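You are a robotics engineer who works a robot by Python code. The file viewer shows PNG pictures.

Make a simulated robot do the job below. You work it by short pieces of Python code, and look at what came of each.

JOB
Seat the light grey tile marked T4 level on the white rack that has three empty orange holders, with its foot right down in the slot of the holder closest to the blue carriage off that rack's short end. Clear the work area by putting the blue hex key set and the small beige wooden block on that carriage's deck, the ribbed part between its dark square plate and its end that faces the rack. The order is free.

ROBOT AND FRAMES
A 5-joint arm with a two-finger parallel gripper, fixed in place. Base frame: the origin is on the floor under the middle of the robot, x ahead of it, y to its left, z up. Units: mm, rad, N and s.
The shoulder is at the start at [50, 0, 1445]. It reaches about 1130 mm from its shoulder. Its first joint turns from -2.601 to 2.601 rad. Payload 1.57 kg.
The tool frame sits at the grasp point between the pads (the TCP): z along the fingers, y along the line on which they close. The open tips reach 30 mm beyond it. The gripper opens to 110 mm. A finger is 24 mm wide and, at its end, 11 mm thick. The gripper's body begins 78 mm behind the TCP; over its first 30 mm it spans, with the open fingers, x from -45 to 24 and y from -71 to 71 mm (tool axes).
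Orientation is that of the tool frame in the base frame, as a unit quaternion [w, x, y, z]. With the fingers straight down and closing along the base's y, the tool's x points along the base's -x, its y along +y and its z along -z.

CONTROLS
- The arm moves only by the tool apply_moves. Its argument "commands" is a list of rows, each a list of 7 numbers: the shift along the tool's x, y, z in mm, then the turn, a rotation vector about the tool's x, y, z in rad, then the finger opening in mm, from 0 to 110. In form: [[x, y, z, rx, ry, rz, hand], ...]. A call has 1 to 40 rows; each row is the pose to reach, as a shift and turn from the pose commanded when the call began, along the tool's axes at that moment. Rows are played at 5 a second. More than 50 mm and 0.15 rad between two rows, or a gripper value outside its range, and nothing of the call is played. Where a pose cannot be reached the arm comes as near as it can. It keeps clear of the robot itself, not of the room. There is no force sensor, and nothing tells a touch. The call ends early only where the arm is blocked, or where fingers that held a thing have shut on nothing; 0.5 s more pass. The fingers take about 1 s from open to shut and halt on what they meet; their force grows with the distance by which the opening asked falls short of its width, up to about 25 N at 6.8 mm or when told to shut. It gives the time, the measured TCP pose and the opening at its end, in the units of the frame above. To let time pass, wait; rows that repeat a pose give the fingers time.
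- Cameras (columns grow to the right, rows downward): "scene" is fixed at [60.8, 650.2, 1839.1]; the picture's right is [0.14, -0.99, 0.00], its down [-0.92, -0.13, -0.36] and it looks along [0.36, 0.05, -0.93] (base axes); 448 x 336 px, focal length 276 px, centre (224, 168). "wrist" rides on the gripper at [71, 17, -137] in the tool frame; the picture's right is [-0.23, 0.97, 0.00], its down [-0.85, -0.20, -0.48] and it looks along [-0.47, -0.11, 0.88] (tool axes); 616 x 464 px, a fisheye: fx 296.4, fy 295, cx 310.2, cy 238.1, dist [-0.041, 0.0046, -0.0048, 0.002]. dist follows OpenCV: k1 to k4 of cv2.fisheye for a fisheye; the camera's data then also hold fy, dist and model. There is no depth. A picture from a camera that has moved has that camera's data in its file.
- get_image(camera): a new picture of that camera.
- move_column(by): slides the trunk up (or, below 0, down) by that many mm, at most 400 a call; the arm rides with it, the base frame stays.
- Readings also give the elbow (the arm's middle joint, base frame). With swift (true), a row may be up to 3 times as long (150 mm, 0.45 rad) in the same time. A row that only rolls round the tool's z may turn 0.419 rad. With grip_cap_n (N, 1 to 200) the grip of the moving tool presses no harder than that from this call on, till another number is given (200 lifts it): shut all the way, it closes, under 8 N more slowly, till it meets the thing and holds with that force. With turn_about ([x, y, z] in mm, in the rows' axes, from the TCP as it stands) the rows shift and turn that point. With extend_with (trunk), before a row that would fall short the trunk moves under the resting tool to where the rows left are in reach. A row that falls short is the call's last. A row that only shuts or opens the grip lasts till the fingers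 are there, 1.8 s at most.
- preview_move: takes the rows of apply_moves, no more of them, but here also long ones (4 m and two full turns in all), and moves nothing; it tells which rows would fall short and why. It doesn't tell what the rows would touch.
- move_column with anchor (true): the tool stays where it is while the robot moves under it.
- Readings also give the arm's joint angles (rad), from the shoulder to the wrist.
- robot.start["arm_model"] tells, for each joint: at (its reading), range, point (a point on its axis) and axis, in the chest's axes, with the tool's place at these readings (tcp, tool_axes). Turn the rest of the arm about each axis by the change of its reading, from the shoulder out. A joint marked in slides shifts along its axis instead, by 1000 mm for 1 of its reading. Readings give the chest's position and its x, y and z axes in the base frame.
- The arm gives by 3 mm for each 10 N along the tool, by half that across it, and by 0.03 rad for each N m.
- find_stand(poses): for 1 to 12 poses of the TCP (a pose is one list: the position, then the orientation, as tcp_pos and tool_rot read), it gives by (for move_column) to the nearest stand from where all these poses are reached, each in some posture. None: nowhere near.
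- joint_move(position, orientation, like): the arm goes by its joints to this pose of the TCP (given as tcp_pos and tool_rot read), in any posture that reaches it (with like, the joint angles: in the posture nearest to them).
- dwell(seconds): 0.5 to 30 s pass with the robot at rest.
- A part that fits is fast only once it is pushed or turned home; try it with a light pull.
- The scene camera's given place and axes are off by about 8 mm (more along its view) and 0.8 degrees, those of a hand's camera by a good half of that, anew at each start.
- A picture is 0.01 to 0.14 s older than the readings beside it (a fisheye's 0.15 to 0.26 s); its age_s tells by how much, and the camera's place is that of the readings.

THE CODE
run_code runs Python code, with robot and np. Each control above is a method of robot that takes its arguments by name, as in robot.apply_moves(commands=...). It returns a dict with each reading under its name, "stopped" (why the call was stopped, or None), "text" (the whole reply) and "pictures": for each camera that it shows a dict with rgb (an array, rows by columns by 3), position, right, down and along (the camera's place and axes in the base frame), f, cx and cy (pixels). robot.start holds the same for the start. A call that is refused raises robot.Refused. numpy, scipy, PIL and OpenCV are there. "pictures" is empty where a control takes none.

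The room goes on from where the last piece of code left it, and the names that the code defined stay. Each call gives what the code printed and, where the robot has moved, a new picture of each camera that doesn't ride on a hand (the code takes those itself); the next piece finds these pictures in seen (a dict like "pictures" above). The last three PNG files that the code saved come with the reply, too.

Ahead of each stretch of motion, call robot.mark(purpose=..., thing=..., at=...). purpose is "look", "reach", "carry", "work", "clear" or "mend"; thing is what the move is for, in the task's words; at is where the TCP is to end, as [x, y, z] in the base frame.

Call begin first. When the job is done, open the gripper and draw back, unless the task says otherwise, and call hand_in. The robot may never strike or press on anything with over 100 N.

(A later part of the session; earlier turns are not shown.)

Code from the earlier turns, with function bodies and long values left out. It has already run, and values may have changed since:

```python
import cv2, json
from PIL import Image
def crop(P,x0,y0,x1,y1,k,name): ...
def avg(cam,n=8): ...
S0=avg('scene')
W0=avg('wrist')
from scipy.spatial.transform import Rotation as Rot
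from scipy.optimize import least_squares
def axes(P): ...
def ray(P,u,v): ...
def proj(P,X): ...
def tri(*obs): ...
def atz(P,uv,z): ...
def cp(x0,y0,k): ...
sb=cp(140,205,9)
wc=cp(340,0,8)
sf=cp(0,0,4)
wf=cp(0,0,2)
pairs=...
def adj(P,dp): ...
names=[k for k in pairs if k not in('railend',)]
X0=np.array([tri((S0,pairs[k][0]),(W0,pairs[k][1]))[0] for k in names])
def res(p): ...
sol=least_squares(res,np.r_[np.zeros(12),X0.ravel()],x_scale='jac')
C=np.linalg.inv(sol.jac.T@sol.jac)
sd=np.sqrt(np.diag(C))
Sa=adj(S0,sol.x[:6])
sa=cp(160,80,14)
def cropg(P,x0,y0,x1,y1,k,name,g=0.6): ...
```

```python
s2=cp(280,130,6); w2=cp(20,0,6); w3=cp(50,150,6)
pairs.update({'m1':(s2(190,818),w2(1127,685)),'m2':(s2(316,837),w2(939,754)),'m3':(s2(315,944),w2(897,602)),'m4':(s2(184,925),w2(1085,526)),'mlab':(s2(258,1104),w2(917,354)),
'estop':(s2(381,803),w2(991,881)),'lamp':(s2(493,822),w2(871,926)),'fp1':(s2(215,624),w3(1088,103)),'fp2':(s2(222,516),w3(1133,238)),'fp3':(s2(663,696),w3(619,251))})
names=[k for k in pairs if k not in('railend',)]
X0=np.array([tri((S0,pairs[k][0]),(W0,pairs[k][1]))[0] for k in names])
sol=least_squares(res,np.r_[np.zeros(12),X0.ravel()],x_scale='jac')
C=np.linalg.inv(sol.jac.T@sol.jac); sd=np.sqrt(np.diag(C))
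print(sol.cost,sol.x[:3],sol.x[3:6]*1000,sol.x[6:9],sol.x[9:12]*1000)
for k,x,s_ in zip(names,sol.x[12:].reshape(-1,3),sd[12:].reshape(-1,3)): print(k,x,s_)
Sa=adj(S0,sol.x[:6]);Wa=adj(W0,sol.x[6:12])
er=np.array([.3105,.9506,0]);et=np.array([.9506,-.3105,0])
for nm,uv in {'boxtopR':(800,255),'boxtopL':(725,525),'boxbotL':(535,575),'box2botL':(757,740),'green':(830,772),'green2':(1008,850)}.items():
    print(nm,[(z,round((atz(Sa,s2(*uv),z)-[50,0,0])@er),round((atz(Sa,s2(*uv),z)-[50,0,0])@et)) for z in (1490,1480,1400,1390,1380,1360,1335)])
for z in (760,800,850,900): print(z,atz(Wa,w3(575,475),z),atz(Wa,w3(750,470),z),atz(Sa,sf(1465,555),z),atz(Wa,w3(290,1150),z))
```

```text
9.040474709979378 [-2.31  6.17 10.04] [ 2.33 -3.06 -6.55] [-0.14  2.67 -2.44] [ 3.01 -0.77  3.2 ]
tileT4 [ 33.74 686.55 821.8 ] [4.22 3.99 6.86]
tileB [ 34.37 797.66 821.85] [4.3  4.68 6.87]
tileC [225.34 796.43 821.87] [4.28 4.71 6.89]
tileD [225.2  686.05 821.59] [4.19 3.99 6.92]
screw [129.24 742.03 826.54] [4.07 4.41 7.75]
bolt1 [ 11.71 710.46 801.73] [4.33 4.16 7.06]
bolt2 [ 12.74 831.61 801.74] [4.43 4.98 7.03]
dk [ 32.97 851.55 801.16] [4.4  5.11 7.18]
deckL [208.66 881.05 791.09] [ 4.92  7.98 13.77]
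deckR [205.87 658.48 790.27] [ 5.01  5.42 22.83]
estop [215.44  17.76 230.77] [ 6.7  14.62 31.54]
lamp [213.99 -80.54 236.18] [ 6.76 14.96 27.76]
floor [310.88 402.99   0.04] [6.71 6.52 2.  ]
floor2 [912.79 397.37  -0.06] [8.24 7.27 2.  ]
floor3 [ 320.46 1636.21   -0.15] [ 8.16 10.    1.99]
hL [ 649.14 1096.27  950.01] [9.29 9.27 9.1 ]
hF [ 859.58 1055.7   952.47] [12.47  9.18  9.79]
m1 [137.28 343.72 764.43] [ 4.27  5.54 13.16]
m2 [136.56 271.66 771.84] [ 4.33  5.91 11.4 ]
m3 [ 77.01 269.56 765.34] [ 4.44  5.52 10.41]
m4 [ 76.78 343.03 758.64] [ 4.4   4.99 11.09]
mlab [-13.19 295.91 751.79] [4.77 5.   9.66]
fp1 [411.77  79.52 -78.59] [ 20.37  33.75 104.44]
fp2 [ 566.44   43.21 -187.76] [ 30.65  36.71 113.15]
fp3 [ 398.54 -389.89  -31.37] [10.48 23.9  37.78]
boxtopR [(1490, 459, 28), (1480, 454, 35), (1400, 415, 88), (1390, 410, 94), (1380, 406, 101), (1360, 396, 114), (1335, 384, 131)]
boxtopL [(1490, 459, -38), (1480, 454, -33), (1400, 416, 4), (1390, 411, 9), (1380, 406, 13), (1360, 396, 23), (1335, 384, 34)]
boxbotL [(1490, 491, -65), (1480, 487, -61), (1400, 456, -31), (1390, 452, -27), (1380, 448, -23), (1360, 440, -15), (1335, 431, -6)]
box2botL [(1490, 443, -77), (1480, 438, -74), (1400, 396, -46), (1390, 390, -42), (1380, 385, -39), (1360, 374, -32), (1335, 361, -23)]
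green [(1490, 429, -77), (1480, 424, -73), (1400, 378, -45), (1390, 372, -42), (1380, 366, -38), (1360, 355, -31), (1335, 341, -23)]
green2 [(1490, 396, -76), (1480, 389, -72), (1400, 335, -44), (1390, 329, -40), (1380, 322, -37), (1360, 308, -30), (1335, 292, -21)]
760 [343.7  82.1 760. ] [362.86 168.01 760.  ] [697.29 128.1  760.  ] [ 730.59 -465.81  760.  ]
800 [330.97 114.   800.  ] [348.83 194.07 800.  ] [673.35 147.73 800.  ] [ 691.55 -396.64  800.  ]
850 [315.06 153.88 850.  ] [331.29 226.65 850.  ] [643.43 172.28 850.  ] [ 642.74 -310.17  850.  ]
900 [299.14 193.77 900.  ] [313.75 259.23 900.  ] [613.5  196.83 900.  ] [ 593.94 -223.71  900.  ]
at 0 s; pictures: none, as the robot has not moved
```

```python
def q2R(q): return Rot.from_quat([q[1],q[2],q[3],q[0]])
def R2q(R): q=R.as_quat(); return [float(q[3]),float(q[0]),float(q[1]),float(q[2])]
Rd=q2R([0,0,1,0])
Rz=lambda a:Rot.from_euler('z',a,degrees=True); Ry=lambda a:Rot.from_euler('y',a,degrees=True); Rx=lambda a:Rot.from_euler('x',a,degrees=True)
cur={'p':np.array(robot.start['tcp_pos']),'R':Rd,'g':110.}
def row(p,R,g): return [float(v) for v in np.r_[cur['R'].inv().apply(np.array(p)-cur['p']),(cur['R'].inv()*R).as_rotvec(),g]]
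Rk=Ry(-40)*Rd
print(Rk.as_matrix())
for z in (930,945):print([atz(Sa,sa(*uv),z) for uv in [(762,168),(878,180),(815,555),(695,520)]])
print(robot.preview_move(commands=[row([540,775,1080],Rk,70)])['text'])
print(robot.preview_move(commands=[row([224.7,534,1207.5-d],Rd,70) for d in (20,40,60,100,200,300)])['text'])
print(robot.find_stand(poses=[[540,775,1080]+R2q(Rk),[640,775,955]+R2q(Rk)])['text'])
```

```text
[[-0.77  0.    0.64]
 [ 0.    1.    0.  ]
 [-0.64  0.   -0.77]]
[array([714.96, 792.06, 930.  ]), array([715.83, 759.37, 930.  ]), array([594.04, 757.69, 930.  ]), array([599.93, 791.32, 930.  ])]
[array([703.98, 789.72, 945.  ]), array([704.84, 757.58, 945.  ]), array([585.09, 755.93, 945.  ]), array([590.87, 788.99, 945.  ])]
would fall short: row 1 (row 1: the arm can't take that pose from this posture; short by 413.0 mm and 0.698 rad; no clear posture reaches the last pose from here; with extend_with the robot looks for a place from which the rows are in reach)
would fall short: row 1, 2, 3, 4, 5, 6 (row 1: the arm can't take that pose from this posture; short by 20.0 mm and 0.0 rad; the last pose is in reach with the trunk moved by -300.0 mm; with extend_with the robot looks for a place from which the rows are in reach)
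by: None
at 0 s; pictures: scene
```

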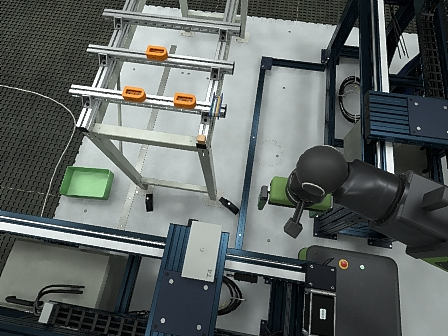

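```python
L=238.0
for d in (1,2,5,10): print(d,robot.preview_move(commands=[row([224.7,534,1207.5-d],Rd,70)])['text'])
def wrist(p,R): return np.array(p)-R.apply([0,0,L])
def tcp(wp,R): return np.array(wp)+R.apply([0,0,L])
w0=wrist(cur['p'],cur['R']);print(w0)
wk=wrist([640,775,955],Rk); print(wk,np.hypot(wk[0]-50,wk[1]))
print(robot.preview_move(commands=[row(tcp([wk[0],wk[1],w0[2]],Rk),Rk,70)])['text'])
rows=[row(tcp(w0+(np.array([wk[0],wk[1],w0[2]])-w0)*t,Ry(-40*t)*Rd),Ry(-40*t)*Rd,70) for t in np.linspace(0,1,14)[1:]]
print(robot.preview_move(commands=rows)['text'])
print(robot.find_stand(poses=[[640,775,955]+R2q(Rk)])['text'])
def Rt(psi): 
    z=np.array([np.cos(np.radians(psi)),np.sin(np.radians(psi)),0]);y=np.array([0,0,1.]);return Rot.from_matrix(np.c_[np.cross(y,z),y,z])
print(robot.find_stand(poses=[[205,705,819]+R2q(Rt(150))])['text'],robot.find_stand(poses=[[616,820,953]+R2q(Rt(60))])['text'])
print([m for m in dir(robot) if not m.startswith('_')])
```

```text
1 every row is in reach
2 every row is in reach
5 would fall short: row 1 (row 1: the arm can't take that pose from this posture; short by 5.0 mm and 0.0 rad; no clear posture reaches the last pose from here; with extend_with the robot looks for a place from which the rows are in reach)
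10 would fall short: row 1 (row 1: the arm can't take that pose from this posture; short by 10.0 mm and 0.0 rad; no clear posture reaches the last pose from here; with extend_with the robot looks for a place from which the rows are in reach)
[ 224.7  534.  1445.5]
[ 487.02  775.   1137.32] 889.7238133307153
would fall short: row 1 (row 1: the arm can't take that pose from this posture; short by 472.0 mm and 0.681 rad; another posture of the arm reaches the last pose; with extend_with the robot looks for a place from which the rows are in reach)
every row is in reach
by: None
by: None by: None
['Refused', 'start']
at 0 s; pictures: scene
```

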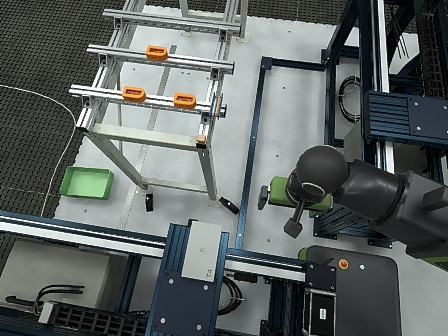

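```python
from scipy.spatial.transform import Slerp
log=[];views={'W0':dict(W0,tp=np.array(robot.start['tcp_pos']),tR=Rd)}; scenes={'S0':S0}
def show(r):
    global last
    last=r; log.append(r['text'])
    print(r['stopped'],'t',r['time_s'],'tcp',r['tcp_pos'],r['tool_rot'],'g',r['grip_width'],'q',r['joint angles'],'chest',r['chest position'])
def plan(p,R,g,step=38.,rstep=0.11,ease=True,nmin=1,via=None):
    w0=wrist(cur['p'],cur['R']); w1=wrist(p,R); w1[2]=w0[2]
    sl=Slerp([0,1],Rot.concatenate([cur['R'],R]))
    def pose(t):
        wp=w0+(w1-w0)*t
        if via is not None: wp=wp+4*t*(1-t)*np.r_[via,0]
        Rr=sl(t); return tcp(wp,Rr),Rr
    n=nmin
    while True:
        u=np.linspace(0,1,n+1); ts=(0.5*u+0.5*(3*u**2-2*u**3)) if ease else u
        ps=[pose(min(t,1)) for t in ts]
        if all(np.linalg.norm(a[0]-b[0])<step and (a[1].inv()*b[1]).magnitude()<rstep for a,b in zip(ps,ps[1:])):break
        n+=1
    return [row(a,b,cur['g']+(g-cur['g'])*t) for (a,b),t in zip(ps[1:],ts[1:])],ps[-1][0]
def go(p,R,g,mark=None,cap=None,**k):
    rows,pe=plan(p,R,g,**k)
    pv=robot.preview_move(commands=rows)['text']
    if 'every row' not in pv: print('NOT MOVED',pv); return
    if mark: robot.mark(purpose=mark[0],thing=mark[1],at=[float(v) for v in pe])
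    r=robot.apply_moves(commands=rows,**({'grip_cap_n':cap} if cap else {})); cur.update(p=pe,R=R,g=g); show(r); print(' cmd',pe,len(rows)); return r
def col(dz,mark=None):
    if mark: robot.mark(purpose=mark[0],thing=mark[1],at=[float(v) for v in cur['p']+[0,0,dz]])
    r=robot.move_column(by=float(dz)); cur['p']=cur['p']+[0,0,dz]; show(r); print(' cmd',cur['p']); return r
def snap(n):
    P=avg('wrist',5); P['tp']=np.array(last['tcp_pos']);P['tR']=q2R(last['tool_rot']);P['g']=last['grip_width']; views['W%d'%n]=P; scenes['S%d'%n]=avg('scene',5)
    Image.fromarray(P['rgb']).resize((1232,928),Image.BICUBIC).save('w.png'); return P
go([636,774,0],Rk,70,mark=('reach','blue hex key set'))
W1=snap(1)
```

```text
None t 3.8 tcp [634.6, 775.4, 1261.9] [0.342, -0.001, 0.94, -0.001] g 70.2 q [-1.065, 0.0, 0.0, 0.368, -0.635, -1.255, 1.168] chest [-0.1, 0.5, 1444.3]
 cmd [ 636.    774.   1263.18] 16
at 4 s; pictures: scene, w.png
```

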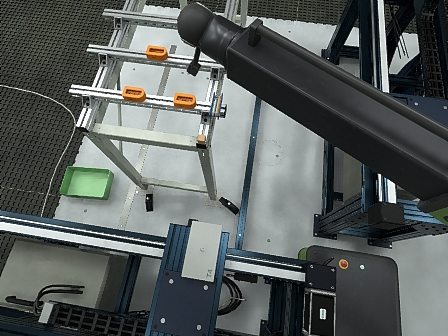

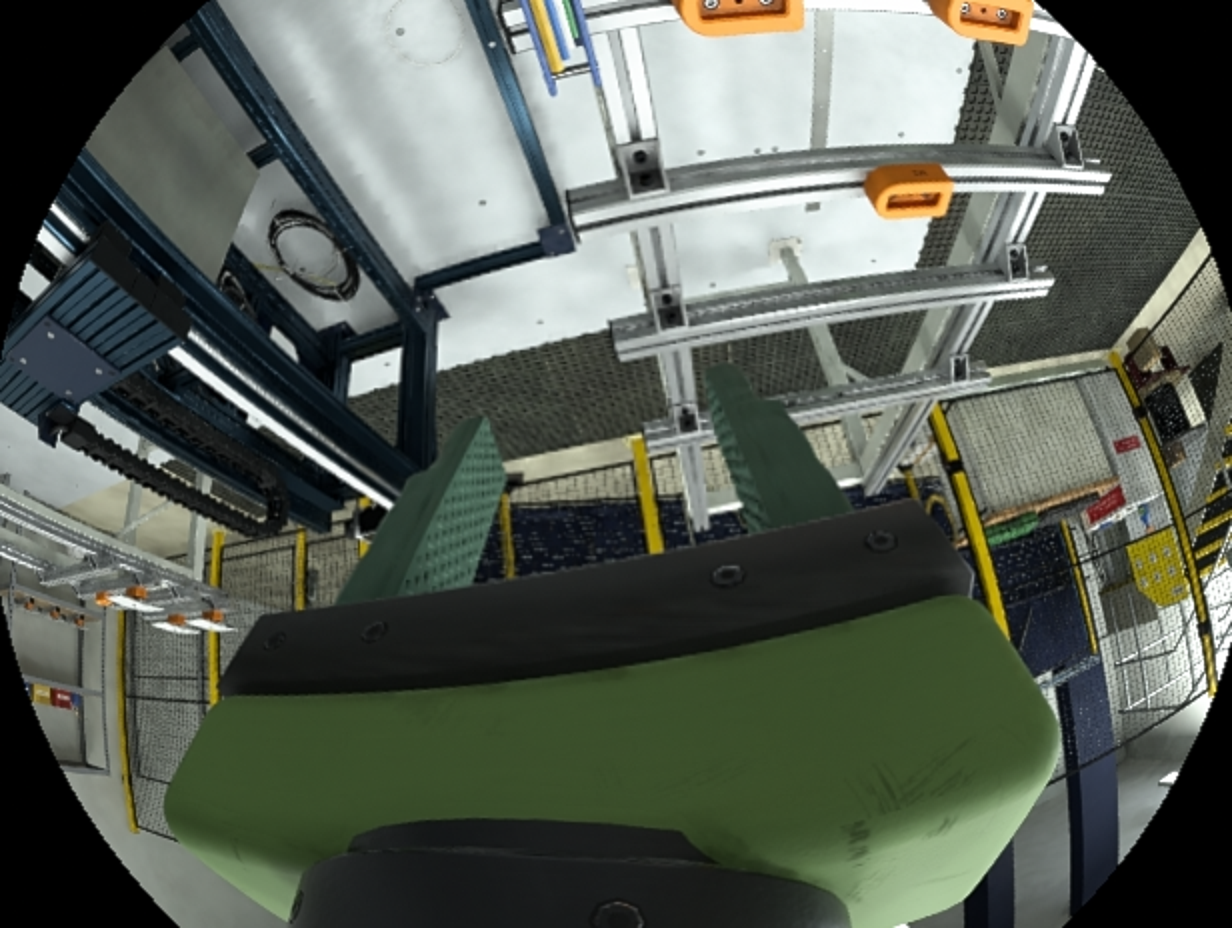

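```python
col(-190,mark=('reach','blue hex key set'))
W2=snap(2)
```

```text
None t 6.3 tcp [633.9, 776.9, 1072.9] [0.342, -0.001, 0.94, 0.0] g 70.2 q [-1.063, 0.0, 0.0, 0.367, -0.632, -1.255, 1.166] chest [-0.1, 0.1, 1254.8]
 cmd [ 636.    774.   1073.18]
at 6 s; pictures: scene, w.png
```

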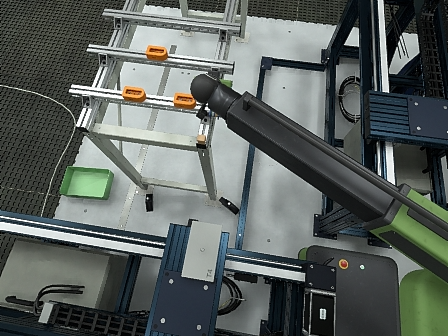

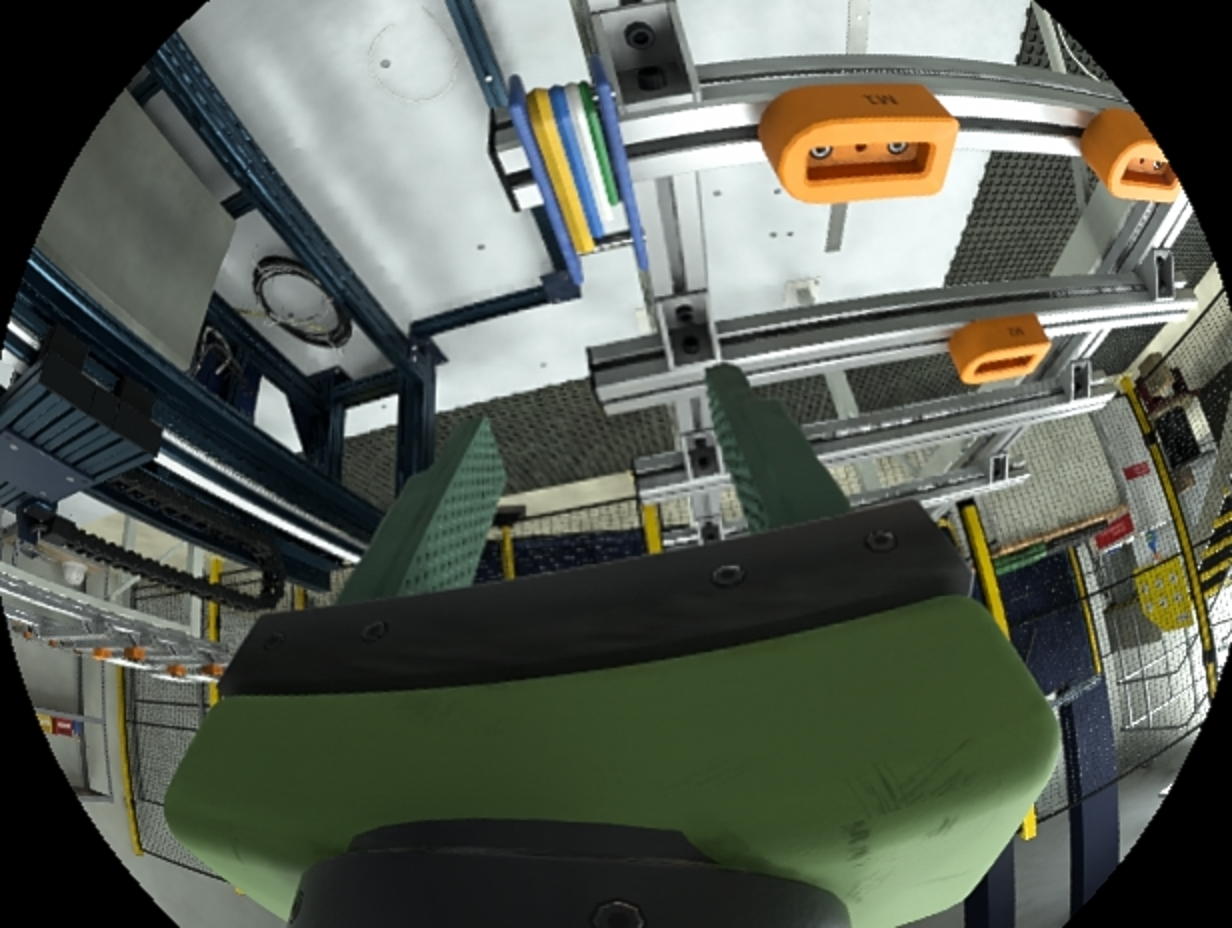

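```python
cropg(W2,230,0,360,150,8,'a.png',.8); cropg(W2,370,25,490,135,10,'b.png',.8); cropg(W1,190,0,490,140,5,'c.png',.8)
print(W2['position'],W2['tR'].inv().apply(W2['position']-W2['tp']),W1['tR'].inv().apply(W1['position']-W1['tp']),Rd.inv().apply(W0['position']-views['W0']['tp']))
for k,P in views.items(): print((P['tR'].inv()*Rot.from_matrix(axes(P))).as_rotvec()*1000)
```

```text
[ 492.7  792.4 1132.7] [  69.73   15.72 -136.54] [  72.56   17.52 -137.39] [  69.3   17.6 -137.2]
[-354.34 -446.6  1757.59]
[-356.81 -451.14 1757.14]
[-353.49 -451.12 1757.24]
at 6 s; pictures: a.png, b.png, c.png
```

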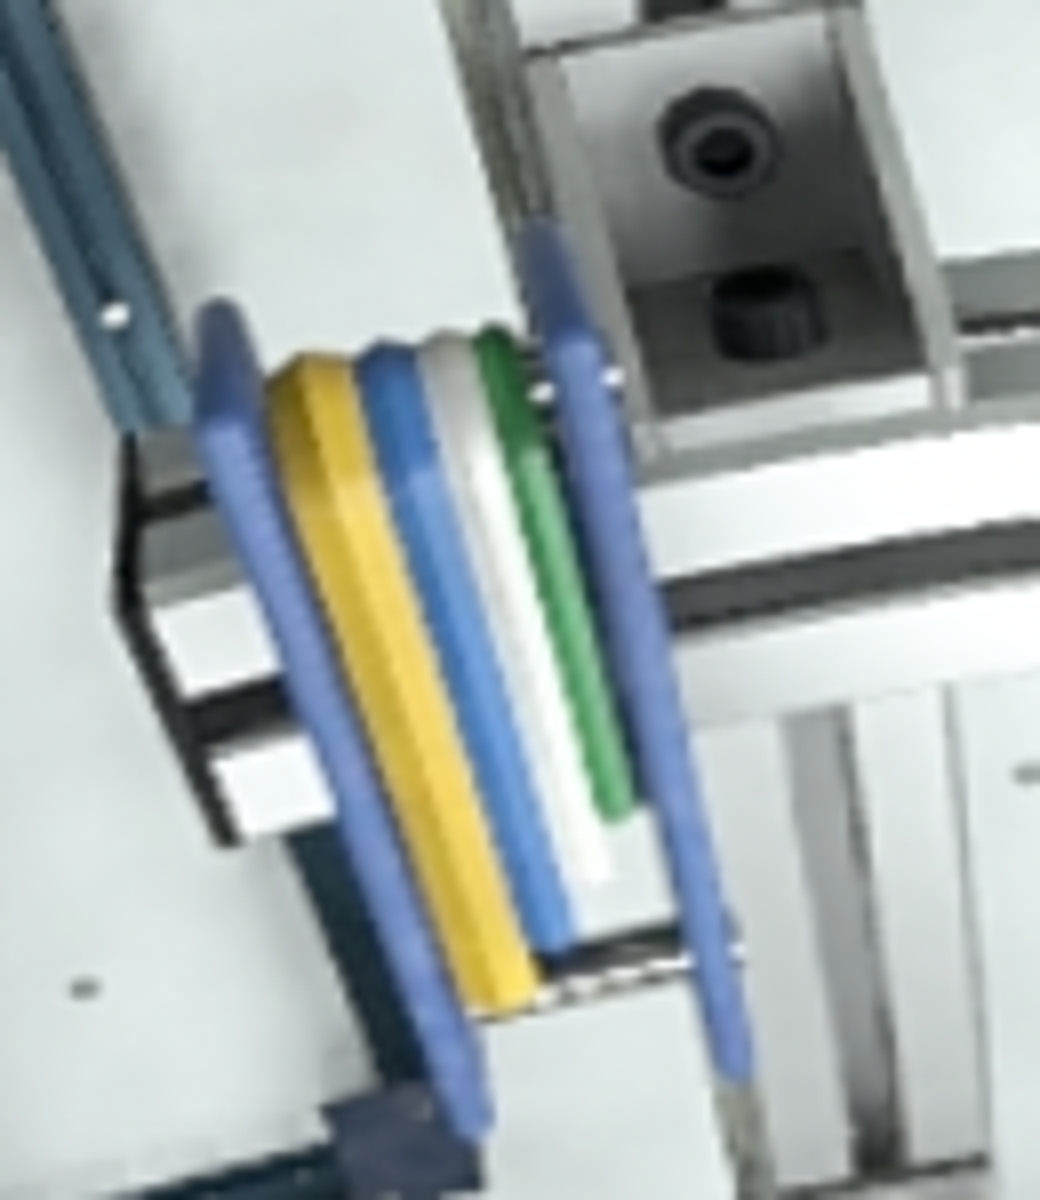

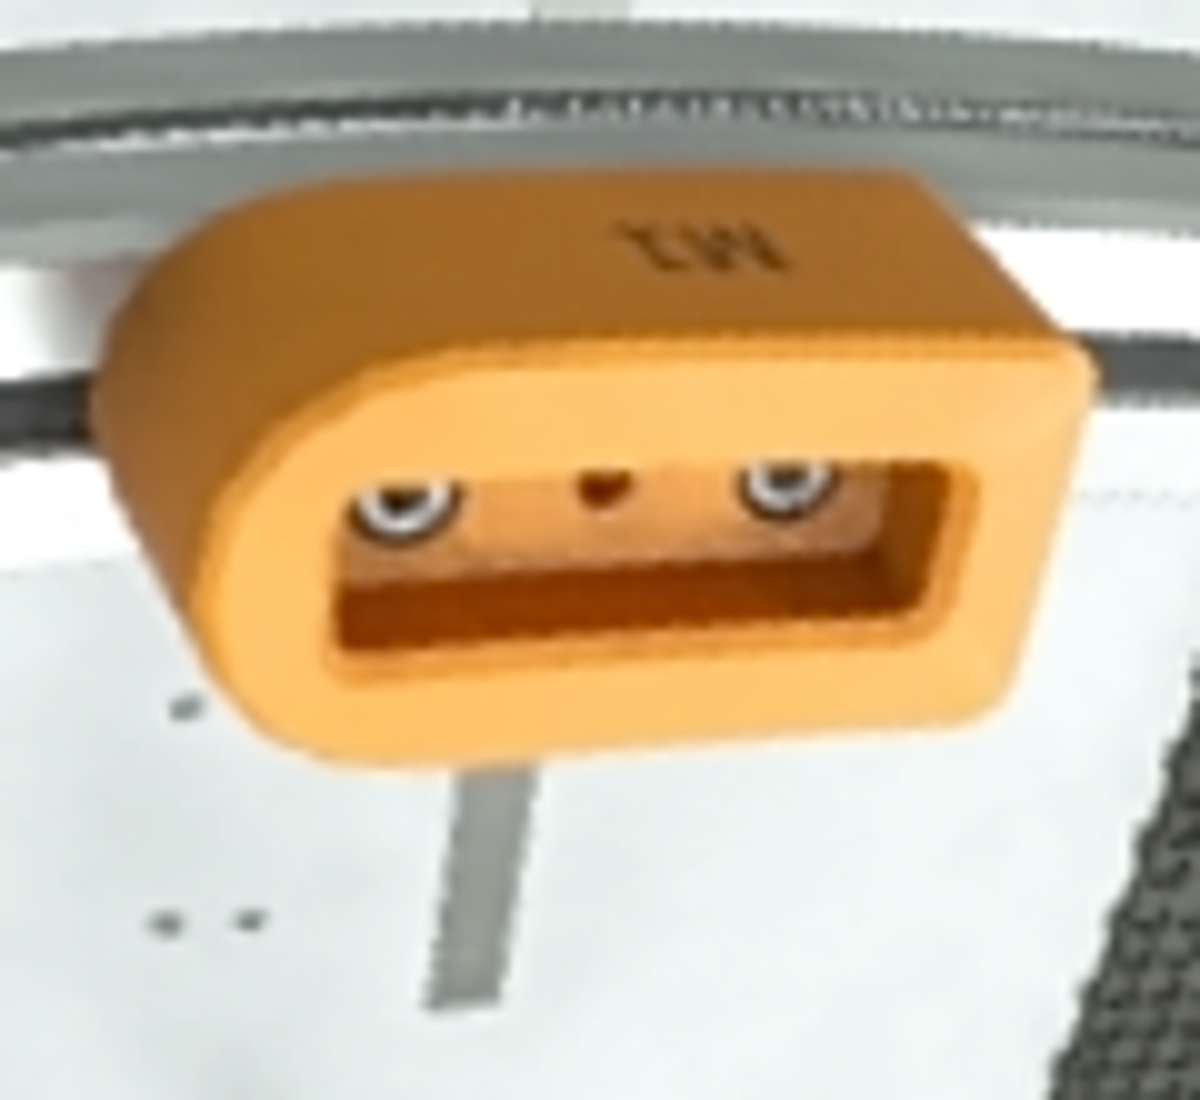

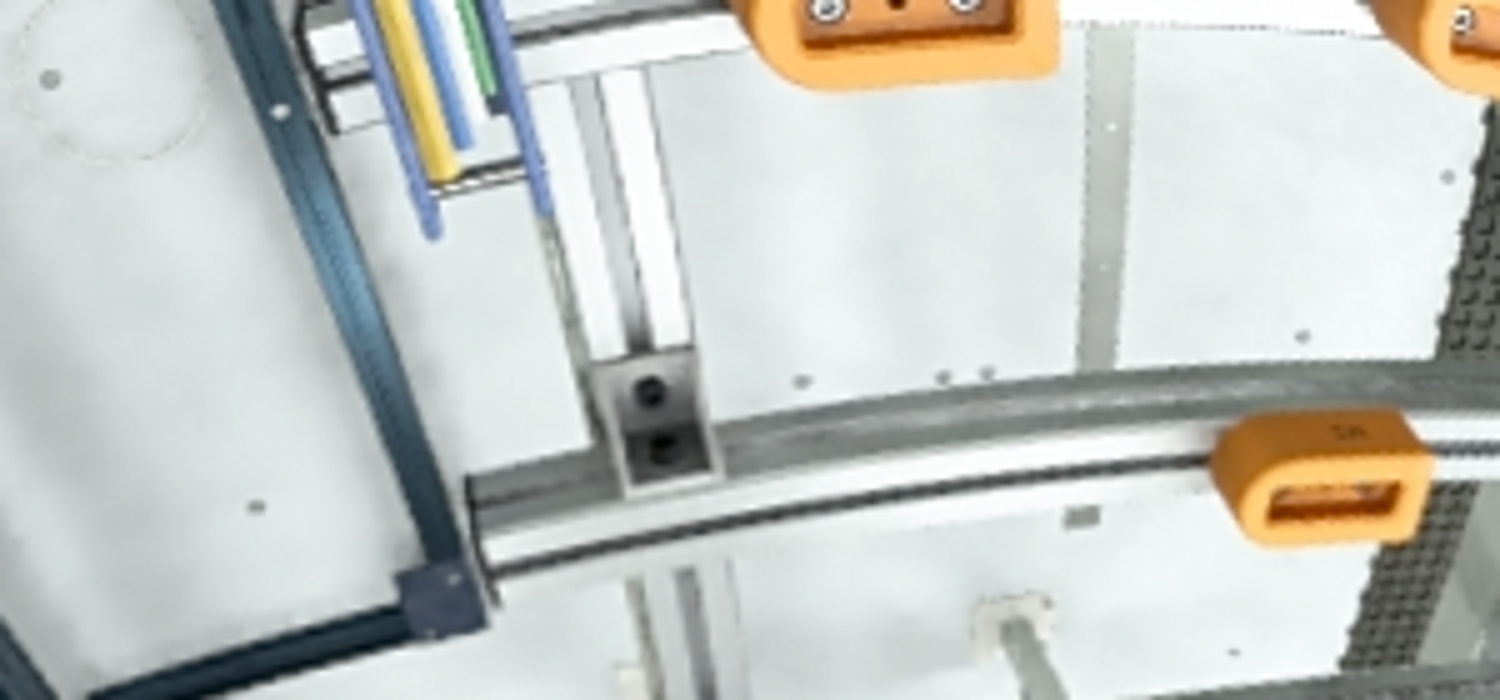

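```python
r=robot.get_image(camera='wrist'); print(r['text'])
a2=cp(230,0,8); b2=cp(370,25,10); c1=cp(190,0,5); sc=cp(110,35,12); w0a=cp(480,190,7)
obs={k:{'S':a,'W0':b} for k,(a,b) in pairs.items() if k not in('railend','hL','hF','fp1','fp2','deckL','deckR')}
obs['floor2'].update(W1=c1(50,79),W2=wf(385,63.5))
obs.update({
'floor4':dict(S=sf(1136,351),W1=c1(256,507),W2=wf(481,247)),
'floor5':dict(S=sc(1170,520),W1=c1(802,381),W2=b2(186,708)),
'floor6':dict(S=sc(943,464),W1=c1(943,378),W2=b2(166,923)),
'floor7':dict(S=sc(871,454),W1=c1(988,373),W2=b2(250,920)),
'floor8':dict(S=sc(290,410),W1=c1(1302,336)),
'floor9':dict(S=sf(1158,126),W1=wf(540,322),W2=wf(543,365)),
'wdot':dict(S=sf(1015,549),W0=wf(710,520),W1=c1(280,111),W2=a2(114,315)),
'hs1':dict(W1=c1(827,6),W2=b2(403,498)),
'hs0':dict(W1=c1(896,0),W2=b2(603,487)),
'M1':dict(W0=w0a(209,768),W2=b2(703,248),S=sc(857,858)),
'M2':dict(W0=w0a(399,1031),W1=c1(1349,432),W2=wf(1016,331),S=sc(527,269)),
'kA':dict(W1=c1(433,240),W2=a2(475,1140),S=sa(878,180)),
'kB':dict(W1=c1(545,218),W2=a2(738,1083),S=sa(762,168)),
'kY':dict(W1=c1(443,182),W2=a2(505,1012)),
'kG':dict(W1=c1(489,95),W2=a2(620,822)),
'kBl':dict(W1=c1(464,148),W2=a2(553,952)),
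'barend':dict(W1=c1(331,136),W2=a2(220,848),S=sa(938,340)),
'br1':dict(W2=a2(722,150),S=sa(636,563)),
'br2':dict(W1=c1(651,393),W2=wf(685,315),S=sf(859,298)),
})
mount_p=np.mean([P['tR'].inv().apply(P['position']-P['tp']) for P in views.values()],0)
extra=[]
def BA(verbose=True):
    global cams,PT,solB
    vn=list(views); nm=list(obs); nv=len(vn)
    base=dict(views,S=S0)
    X0=np.array([tri(*[(base[v],uv) for v,uv in obs[k].items()])[0] for k in nm])
    idx={v:[i for i,k in enumerate(nm) if v in obs[k]] for v in base}
    UV={v:np.array([obs[nm[i]][v] for i in idx[v]]) for v in base}
    def mk(p):
        c={'S':adj(S0,p[:6])}
        for i,v in enumerate(vn): c[v]=adj(views[v],p[6:12]+p[12+6*i:18+6*i])
        return c,p[12+6*nv:].reshape(-1,3)
    def f(p):
        c,X=mk(p); r=[]
        for v in c:
            if idx[v]: r.append(((proj(c[v],X[idx[v]])-UV[v])/0.35).ravel())
        r.append(p[:6]/[6,6,12,.01,.01,.01]); r.append(p[6:12]/[3,3,5,.006,.006,.006])
        r.append(p[12:12+6*nv]/np.tile([.8,.8,.6,.002,.002,.002],nv))
        r.append(np.array([X[i,2]/2 for i,k in enumerate(nm) if k.startswith('floor')]))
        for e in extra: r.append(e(p,c,dict(zip(nm,X))))
        return np.concatenate(r)
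    s=least_squares(f,np.r_[np.zeros(12+6*nv),X0.ravel()],x_scale='jac',loss='soft_l1',f_scale=2); solB=s
    cams,X=mk(s.x); PT=dict(zip(nm,X)); sd=np.sqrt(np.diag(np.linalg.inv(s.jac.T@s.jac)))
    k6=np.array([1,1,1,1e3,1e3,1e3])
    print('cost',s.cost,'scene',s.x[:6]*k6,'mount',s.x[6:12]*k6,'sd',sd[6:12]*k6)
    if verbose:
        for i,v in enumerate(vn): print(v,s.x[12+6*i:18+6*i]*k6)
        for k,x,e in zip(nm,X,sd[12+6*nv:].reshape(-1,3)): print(k,x,e,{v:round(float(np.linalg.norm(proj(cams[v],x)[0]-uv)),1) for v,uv in obs[k].items()})
BA()
cropg(W2,160,170,440,320,5,'a.png',.6); cropg(W0,130,160,500,320,4,'b.png',.6)
```

```text
taken
cost 449.2520239795905 scene [  0.58   4.4   10.38   5.33  -9.15 -10.21] mount [ 1.2   6.18  1.35  5.7   5.46 -2.43] sd [2.78 2.33 2.88 3.69 2.86 2.84]
W0 [ 0.27 -0.07  0.1  -2.71  0.76  1.53]
W1 [ 0.23  0.04  0.05  1.28 -1.75 -0.63]
W2 [-0.42  0.35 -0.12  1.74  1.51 -1.12]
tileT4 [ 38.17 688.55 819.73] [3.91 3.57 6.39] {'S': 0.2, 'W0': 0.1}
tileB [ 38.01 799.97 819.92] [3.88 3.79 5.74] {'S': 0.1, 'W0': 0.0}
tileC [229.27 799.54 821.29] [3.98 3.87 6.1 ] {'S': 0.2, 'W0': 0.1}
tileD [230.8  690.56 813.81] [4.02 3.66 7.73] {'S': 0.0, 'W0': 0.0}
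screw [133.46 744.88 824.27] [3.84 3.7  6.29] {'S': 0.1, 'W0': 0.1}
bolt1 [ 15.74 712.71 798.47] [3.98 3.65 6.32] {'S': 0.1, 'W0': 0.0}
bolt2 [ 16.05 834.14 799.39] [3.95 3.91 5.83] {'S': 0.1, 'W0': 0.1}
dk [ 36.2  854.3  798.84] [3.95 3.97 5.82] {'S': 0.2, 'W0': 0.1}
estop [225.47  21.61 223.43] [ 6.5  14.76 30.91] {'S': 0.0, 'W0': 0.0}
lamp [224.66 -77.2  228.13] [ 6.41 14.62 25.97] {'S': 0.1, 'W0': 0.1}
floor [318.26 410.34   0.03] [6.43 5.3  2.  ] {'S': 0.2, 'W0': 0.1}
floor2 [921.4  409.04  -0.63] [7.  5.3 2. ] {'S': 0.1, 'W0': 0.4, 'W1': 0.3, 'W2': 0.1}
floor3 [ 320.66 1646.07   -0.17] [6.96 7.19 1.99] {'S': 0.2, 'W0': 0.2}
m1 [144.23 344.53 756.34] [ 4.09  5.75 13.31] {'S': 0.1, 'W0': 0.1}
m2 [143.97 272.08 764.1 ] [ 4.11  5.97 10.81] {'S': 0.1, 'W0': 0.1}
m3 [ 84.05 269.91 758.15] [4.13 5.5  9.51] {'S': 0.2, 'W0': 0.1}
m4 [ 83.32 343.8  751.48] [ 4.15  5.06 10.63] {'S': 0.3, 'W0': 0.1}
mlab [ -6.75 296.19 745.25] [4.31 4.87 8.4 ] {'S': 0.0, 'W0': 0.0}
fp3 [ 412.2  -385.21  -41.35] [ 9.68 22.33 33.81] {'S': 0.0, 'W0': 0.0}
floor4 [1528.37  406.43   -0.19] [9.52 6.22 1.99] {'S': 0.1, 'W1': 0.2, 'W2': 0.3}
floor5 [1525.66 1034.02   -0.15] [9.66 6.6  2.  ] {'S': 0.5, 'W1': 0.9, 'W2': 29.4}
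floor6 [1555.9  1188.82    0.17] [10.01  6.78  2.  ] {'S': 0.7, 'W1': 0.7, 'W2': 20.6}
floor7 [1556.52 1240.95    0.14] [10.08  7.    2.  ] {'S': 0.6, 'W1': 1.0, 'W2': 21.5}
floor8 [1527.89 1650.34    0.05] [10.13  7.93  2.  ] {'S': 0.1, 'W1': 0.1}
floor9 [2138.19  403.01   -0.01] [13.89  7.4   1.99] {'S': 0.2, 'W1': 0.2, 'W2': 0.2}
wdot [1023.03  597.84   47.28] [8.14 5.21 9.71] {'S': 0.4, 'W0': 0.3, 'W1': 0.2, 'W2': 0.1}
hs1 [655.27 880.61 941.65] [3.99 3.25 3.28] {'W1': 0.1, 'W2': 0.1}
hs0 [654.75 899.44 942.75] [3.95 3.28 3.23] {'W1': 0.0, 'W2': 0.0}
M1 [629.46 907.36 940.35] [4.73 3.67 4.22] {'W0': 0.2, 'W2': 0.0, 'S': 0.5}
M2 [ 843.77 1072.72  939.8 ] [4.55 3.79 3.34] {'W0': 0.2, 'W1': 0.3, 'W2': 0.3, 'S': 0.4}
kA [704.36 762.81 953.11] [4.07 3.2  3.05] {'W1': 0.0, 'W2': 0.0, 'S': 0.2}
kB [706.58 794.13 951.26] [4.14 3.19 3.1 ] {'W1': 0.2, 'W2': 0.1, 'S': 0.4}
kY [687.34 770.36 950.  ] [4.13 3.19 3.18] {'W1': 0.3, 'W2': 0.2}
kG [662.5  788.09 950.04] [4.1  3.16 3.3 ] {'W1': 0.0, 'W2': 0.0}
kBl [675.89 777.94 953.83] [4.1  3.17 3.19] {'W1': 0.1, 'W2': 0.1}
barend [674.94 742.   922.99] [4.13 3.24 3.44] {'W1': 0.2, 'W2': 0.1, 'S': 0.4}
br1 [613.81 816.58 888.78] [ 6.93  3.45 12.94] {'W2': 0.0, 'S': 0.1}
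br2 [824.24 815.73 894.63] [4.86 3.38 3.56] {'W1': 0.3, 'W2': 0.1, 'S': 1.9}
at 6 s; pictures: a.png, b.png
```

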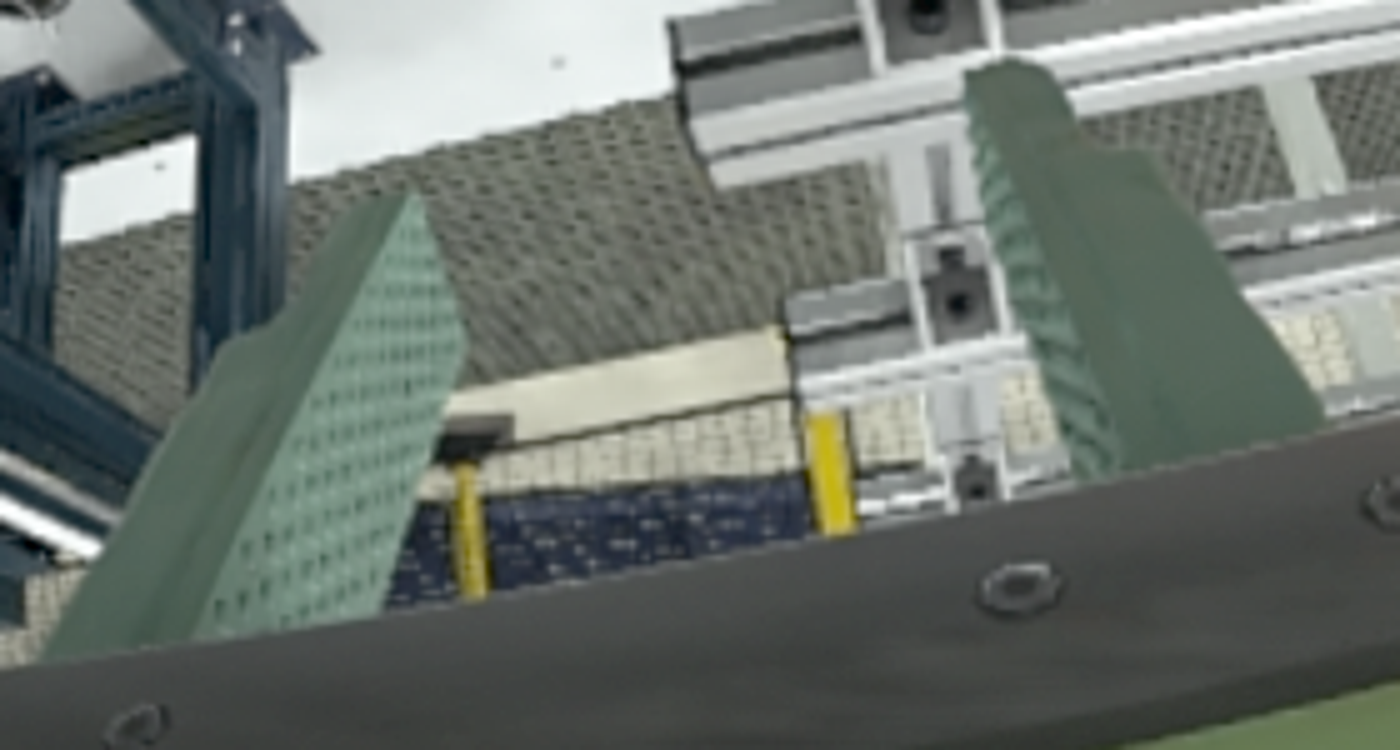

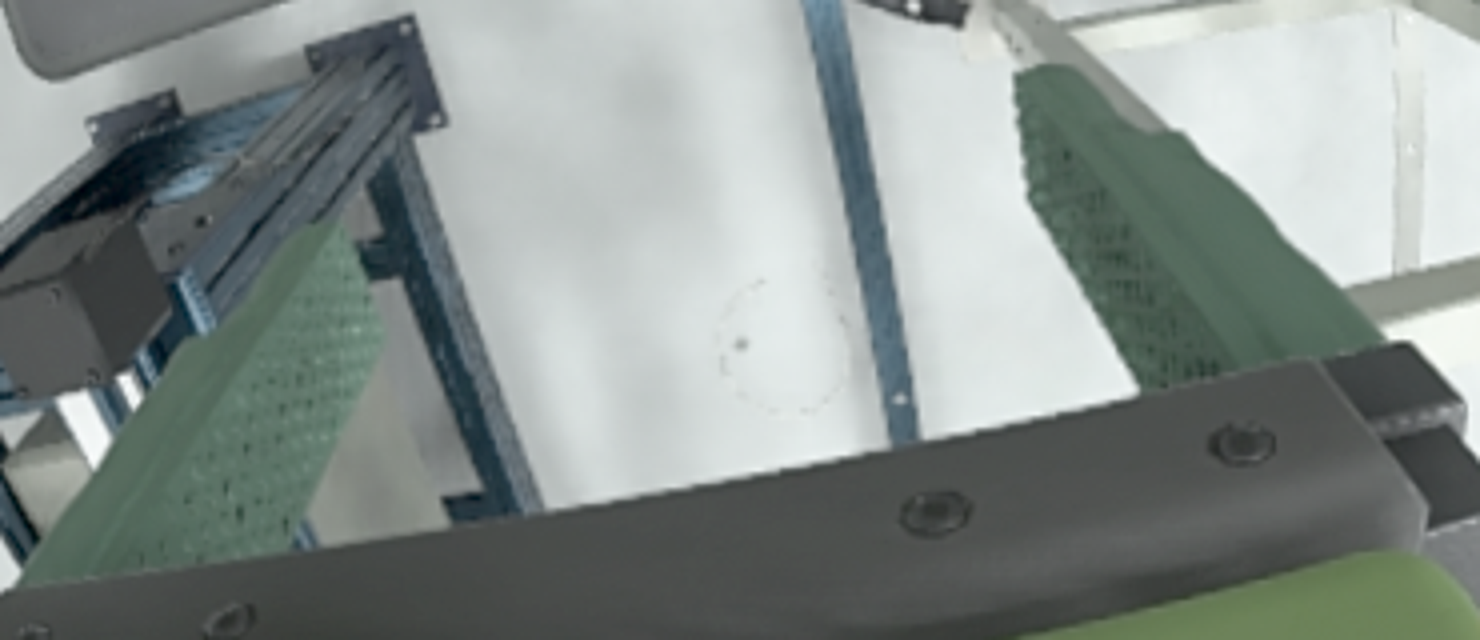

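```python
obs['floor5']['W2']=wf(717,193); obs['floor6']['W2']=b2(186,708); del obs['floor7']['W2']; del obs['br2']['S']
fa=cp(160,170,5); fb=cp(130,160,4)
fing=[([12,-35.1,30],fa(413,190)),([-12,-35.1,30],fa(468,345)),([12,35.1,30],fa(965,72)),([12,-54.9,30],fb(337,215)),([-12,-54.9,30],fb(386,332)),([12,54.9,30],fb(1014,72)),([-12,54.9,30],fb(1028,197))]
def toolcam(p):
    mp=np.mean([P['tR'].inv().apply(P['position']-P['tp']) for P in views.values()]+[[71,17,-137]]*6,0)
    mR=Rot.concatenate([P['tR'].inv()*Rot.from_matrix(axes(P)) for P in views.values()]).mean().as_matrix()
    T=dict(W0,position=mp,right=mR[:,0],down=mR[:,1],along=mR[:,2]); return adj(T,p)
for pp in (np.zeros(6),solB.x[6:12]):
    T=toolcam(pp); print([proj(T,X)[0]-uv for X,uv in fing])
T0=toolcam(np.zeros(6))
def e_fing(p,c,X):
    T=adj(T0,p[6:12]); return ((proj(T,[a for a,b in fing])-[b for a,b in fing])/[0.8,2.0]).ravel()
def e_lvl(p,c,X): return np.array([X[k][2]-X['tileT4'][2] for k in('tileB','tileC','tileD')]+[X['bolt1'][2]-X['bolt2'][2],X['M1'][2]-X['M2'][2]])/0.7
extra=[e_fing,e_lvl]; BA()
```

```text
[array([ 8.07, -0.62]), array([8.42, 1.3 ]), array([10.15, -1.53]), array([7.87, 0.67]), array([7.95, 3.11]), array([11.21, -1.1 ]), array([11.97,  3.04])]
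[array([ 4.46, -9.21]), array([ 4.68, -6.67]), array([  6.85, -10.28]), array([ 4.22, -7.71]), array([ 4.11, -4.66]), array([ 8.03, -9.69]), array([ 9.06, -5.03])]
cost 22.488528127367832 scene [ -5.1    5.33   7.72   1.73  -9.01 -11.06] mount [ 5.52  2.3  -3.32  7.91  4.19 -3.23] sd [0.53 0.78 0.86 3.19 2.47 2.6 ]
W0 [ 0.09 -0.09  0.29 -2.06  0.37  1.01]
W1 [ 0.26  0.24  0.26  1.75 -1.02 -1.26]
W2 [-0.3   0.41 -0.48  0.56  0.54  0.02]
tileT4 [ 31.92 693.07 821.85] [1.7  1.77 3.75] {'S': 0.2, 'W0': 0.1}
tileB [ 31.71 804.51 821.87] [1.73 2.14 3.77] {'S': 0.1, 'W0': 0.1}
tileC [223.11 804.46 821.88] [1.57 1.93 3.78] {'S': 0.2, 'W0': 0.1}
tileD [223.68 693.78 821.78] [1.52 1.54 3.8 ] {'S': 0.3, 'W0': 0.1}
screw [127.23 749.28 826.63] [1.49 2.19 5.54] {'S': 0.1, 'W0': 0.1}
bolt1 [  9.6  716.96 801.65] [1.82 1.89 4.21] {'S': 0.1, 'W0': 0.0}
bolt2 [  9.71 838.53 801.66] [1.85 2.36 4.2 ] {'S': 0.1, 'W0': 0.1}
dk [ 29.88 858.6  801.24] [1.83 2.59 4.82] {'S': 0.2, 'W0': 0.1}
estop [217.31  27.24 229.98] [ 3.85 13.89 29.76] {'S': 0.0, 'W0': 0.0}
lamp [216.58 -71.39 234.51] [ 3.76 13.7  24.83] {'S': 0.1, 'W0': 0.1}
floor [309.64 413.74   0.03] [3.7  3.65 2.  ] {'S': 0.2, 'W0': 0.1}
floor2 [912.87 413.57  -0.89] [4.38 3.61 2.03] {'S': 0.0, 'W0': 0.5, 'W1': 0.3, 'W2': 0.2}
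floor3 [ 311.18 1649.88   -0.2 ] [4.26 5.65 1.99] {'S': 0.2, 'W0': 0.2}
m1 [137.94 349.41 759.96] [ 1.71  4.69 12.73] {'S': 0.1, 'W0': 0.1}
m2 [137.75 276.99 767.55] [ 1.77  4.94 10.1 ] {'S': 0.1, 'W0': 0.1}
m3 [ 77.89 274.75 761.74] [1.99 4.38 8.68] {'S': 0.2, 'W0': 0.1}
m4 [ 77.12 348.59 755.13] [2.   3.85 9.92] {'S': 0.2, 'W0': 0.1}
mlab [-12.86 300.9  749.03] [2.47 3.59 7.36] {'S': 0.0, 'W0': 0.0}
fp3 [ 402.53 -377.7   -32.8 ] [ 7.24 21.25 32.58] {'S': 0.0, 'W0': 0.0}
floor4 [1517.72  411.29   -0.1 ] [6.6  4.58 1.99] {'S': 0.1, 'W1': 0.0, 'W2': 0.1}
floor5 [1515.77 1033.31   -0.01] [6.54 4.23 2.  ] {'S': 0.1, 'W1': 0.0, 'W2': 0.1}
floor6 [1540.58 1195.23    0.04] [6.76 4.5  2.  ] {'S': 0.3, 'W1': 0.0, 'W2': 0.2}
floor7 [1540.41 1248.24    0.  ] [6.81 4.69 2.  ] {'S': 0.2, 'W1': 0.1}
floor8 [1515.18 1652.16    0.01] [7.07 5.69 2.  ] {'S': 0.0, 'W1': 0.0}
floor9 [2124.05  407.99    0.14] [10.36  5.78  1.99] {'S': 0.3, 'W1': 0.1, 'W2': 0.1}
wdot [1015.73  601.94   44.39] [6.39 3.41 9.25] {'S': 0.4, 'W0': 0.2, 'W1': 0.1, 'W2': 0.0}
hs1 [648.77 885.23 941.89] [1.99 1.14 2.37] {'W1': 0.2, 'W2': 0.1}
hs0 [648.29 903.94 942.96] [1.94 1.23 2.29] {'W1': 0.1, 'W2': 0.1}
M1 [624.03 912.51 939.47] [1.69 1.3  2.27] {'W0': 0.4, 'W2': 0.1, 'S': 0.5}
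M2 [ 836.66 1076.4   939.4 ] [2.69 1.96 2.21] {'W0': 0.3, 'W1': 0.1, 'W2': 0.1, 'S': 0.2}
kA [698.23 768.05 952.39] [2.16 0.93 2.13] {'W1': 0.1, 'W2': 0.1, 'S': 0.3}
kB [700.26 799.27 950.76] [2.22 0.89 2.17] {'W1': 0.1, 'W2': 0.1, 'S': 0.3}
kY [681.07 775.62 949.5 ] [2.18 0.91 2.3 ] {'W1': 0.3, 'W2': 0.2}
kG [656.22 793.33 949.75] [2.12 0.85 2.44] {'W1': 0.1, 'W2': 0.1}
kBl [669.63 783.19 953.39] [2.13 0.87 2.3 ] {'W1': 0.1, 'W2': 0.0}
barend [668.88 747.3  922.31] [2.22 1.03 2.64] {'W1': 0.2, 'W2': 0.0, 'S': 0.5}
br1 [608.36 821.9  887.55] [ 6.17  1.59 12.64] {'W2': 0.0, 'S': 0.1}
br2 [815.41 820.5  895.59] [3.09 1.16 2.69] {'W1': 0.0, 'W2': 0.0}
at 6 s; pictures: none, as the robot has not moved
```

```python
def ortho(P,x0,x1,y0,y1,z,k,name=None,grid=10,g=.8):
    # up = +x, left = +y
    xs=x1-(np.arange(int((x1-x0)*k))+.5)/k; ys=y1-(np.arange(int((y1-y0)*k))+.5)/k
    Y,X=np.meshgrid(ys,xs); uv=proj(P,np.c_[X.ravel(),Y.ravel(),np.full(X.size,z)]).astype(np.float32)
    im=cv2.remap(P['rgb'],uv[:,0].reshape(X.shape),uv[:,1].reshape(X.shape),cv2.INTER_CUBIC); im=(255*(im/255.)**g).astype(np.uint8)
    o=im.copy()
    for x in range(int(np.ceil(x0/grid)*grid),x1+1,grid):
        r=int((x1-x)*k); cv2.line(o,(0,r),(im.shape[1],r),(255,0,255),1)
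    for y in range(int(np.ceil(y0/grid)*grid),y1+1,grid):
        c=int((y1-y)*k); cv2.line(o,(c,0),(c,im.shape[0]),(255,0,255),1)
    im=cv2.addWeighted(im,.7,o,.3,0)
    for x in range(int(np.ceil(x0/grid)*grid),x1+1,grid): cv2.putText(im,str(x),(0,int((x1-x)*k)-2),0,.45,(255,0,0),1)
    for y in range(int(np.ceil(y0/grid)*grid),y1+1,grid): cv2.putText(im,str(y),(int((y1-y)*k)+2,12),0,.45,(255,0,0),1)
    if name: Image.fromarray(im).save(name)
    return im
ortho(cams['W2'],570,720,730,840,952,7,'a.png'); ortho(cams['W2'],610,690,850,960,953,10,'b.png'); ortho(cams['S'],470,720,720,960,952,4,'c.png',20)
print([atz(cams['W2'],a2(*uv),922) for uv in[(150,612),(240,838),(1035,425),(1035,675)]])
```

```text
[array([632.51, 750.61, 922.  ]), array([668.44, 749.86, 922.  ]), array([632.82, 845.91, 922.  ]), array([669.43, 843.7 , 922.  ])]
at 6 s; pictures: a.png, b.png, c.png
```

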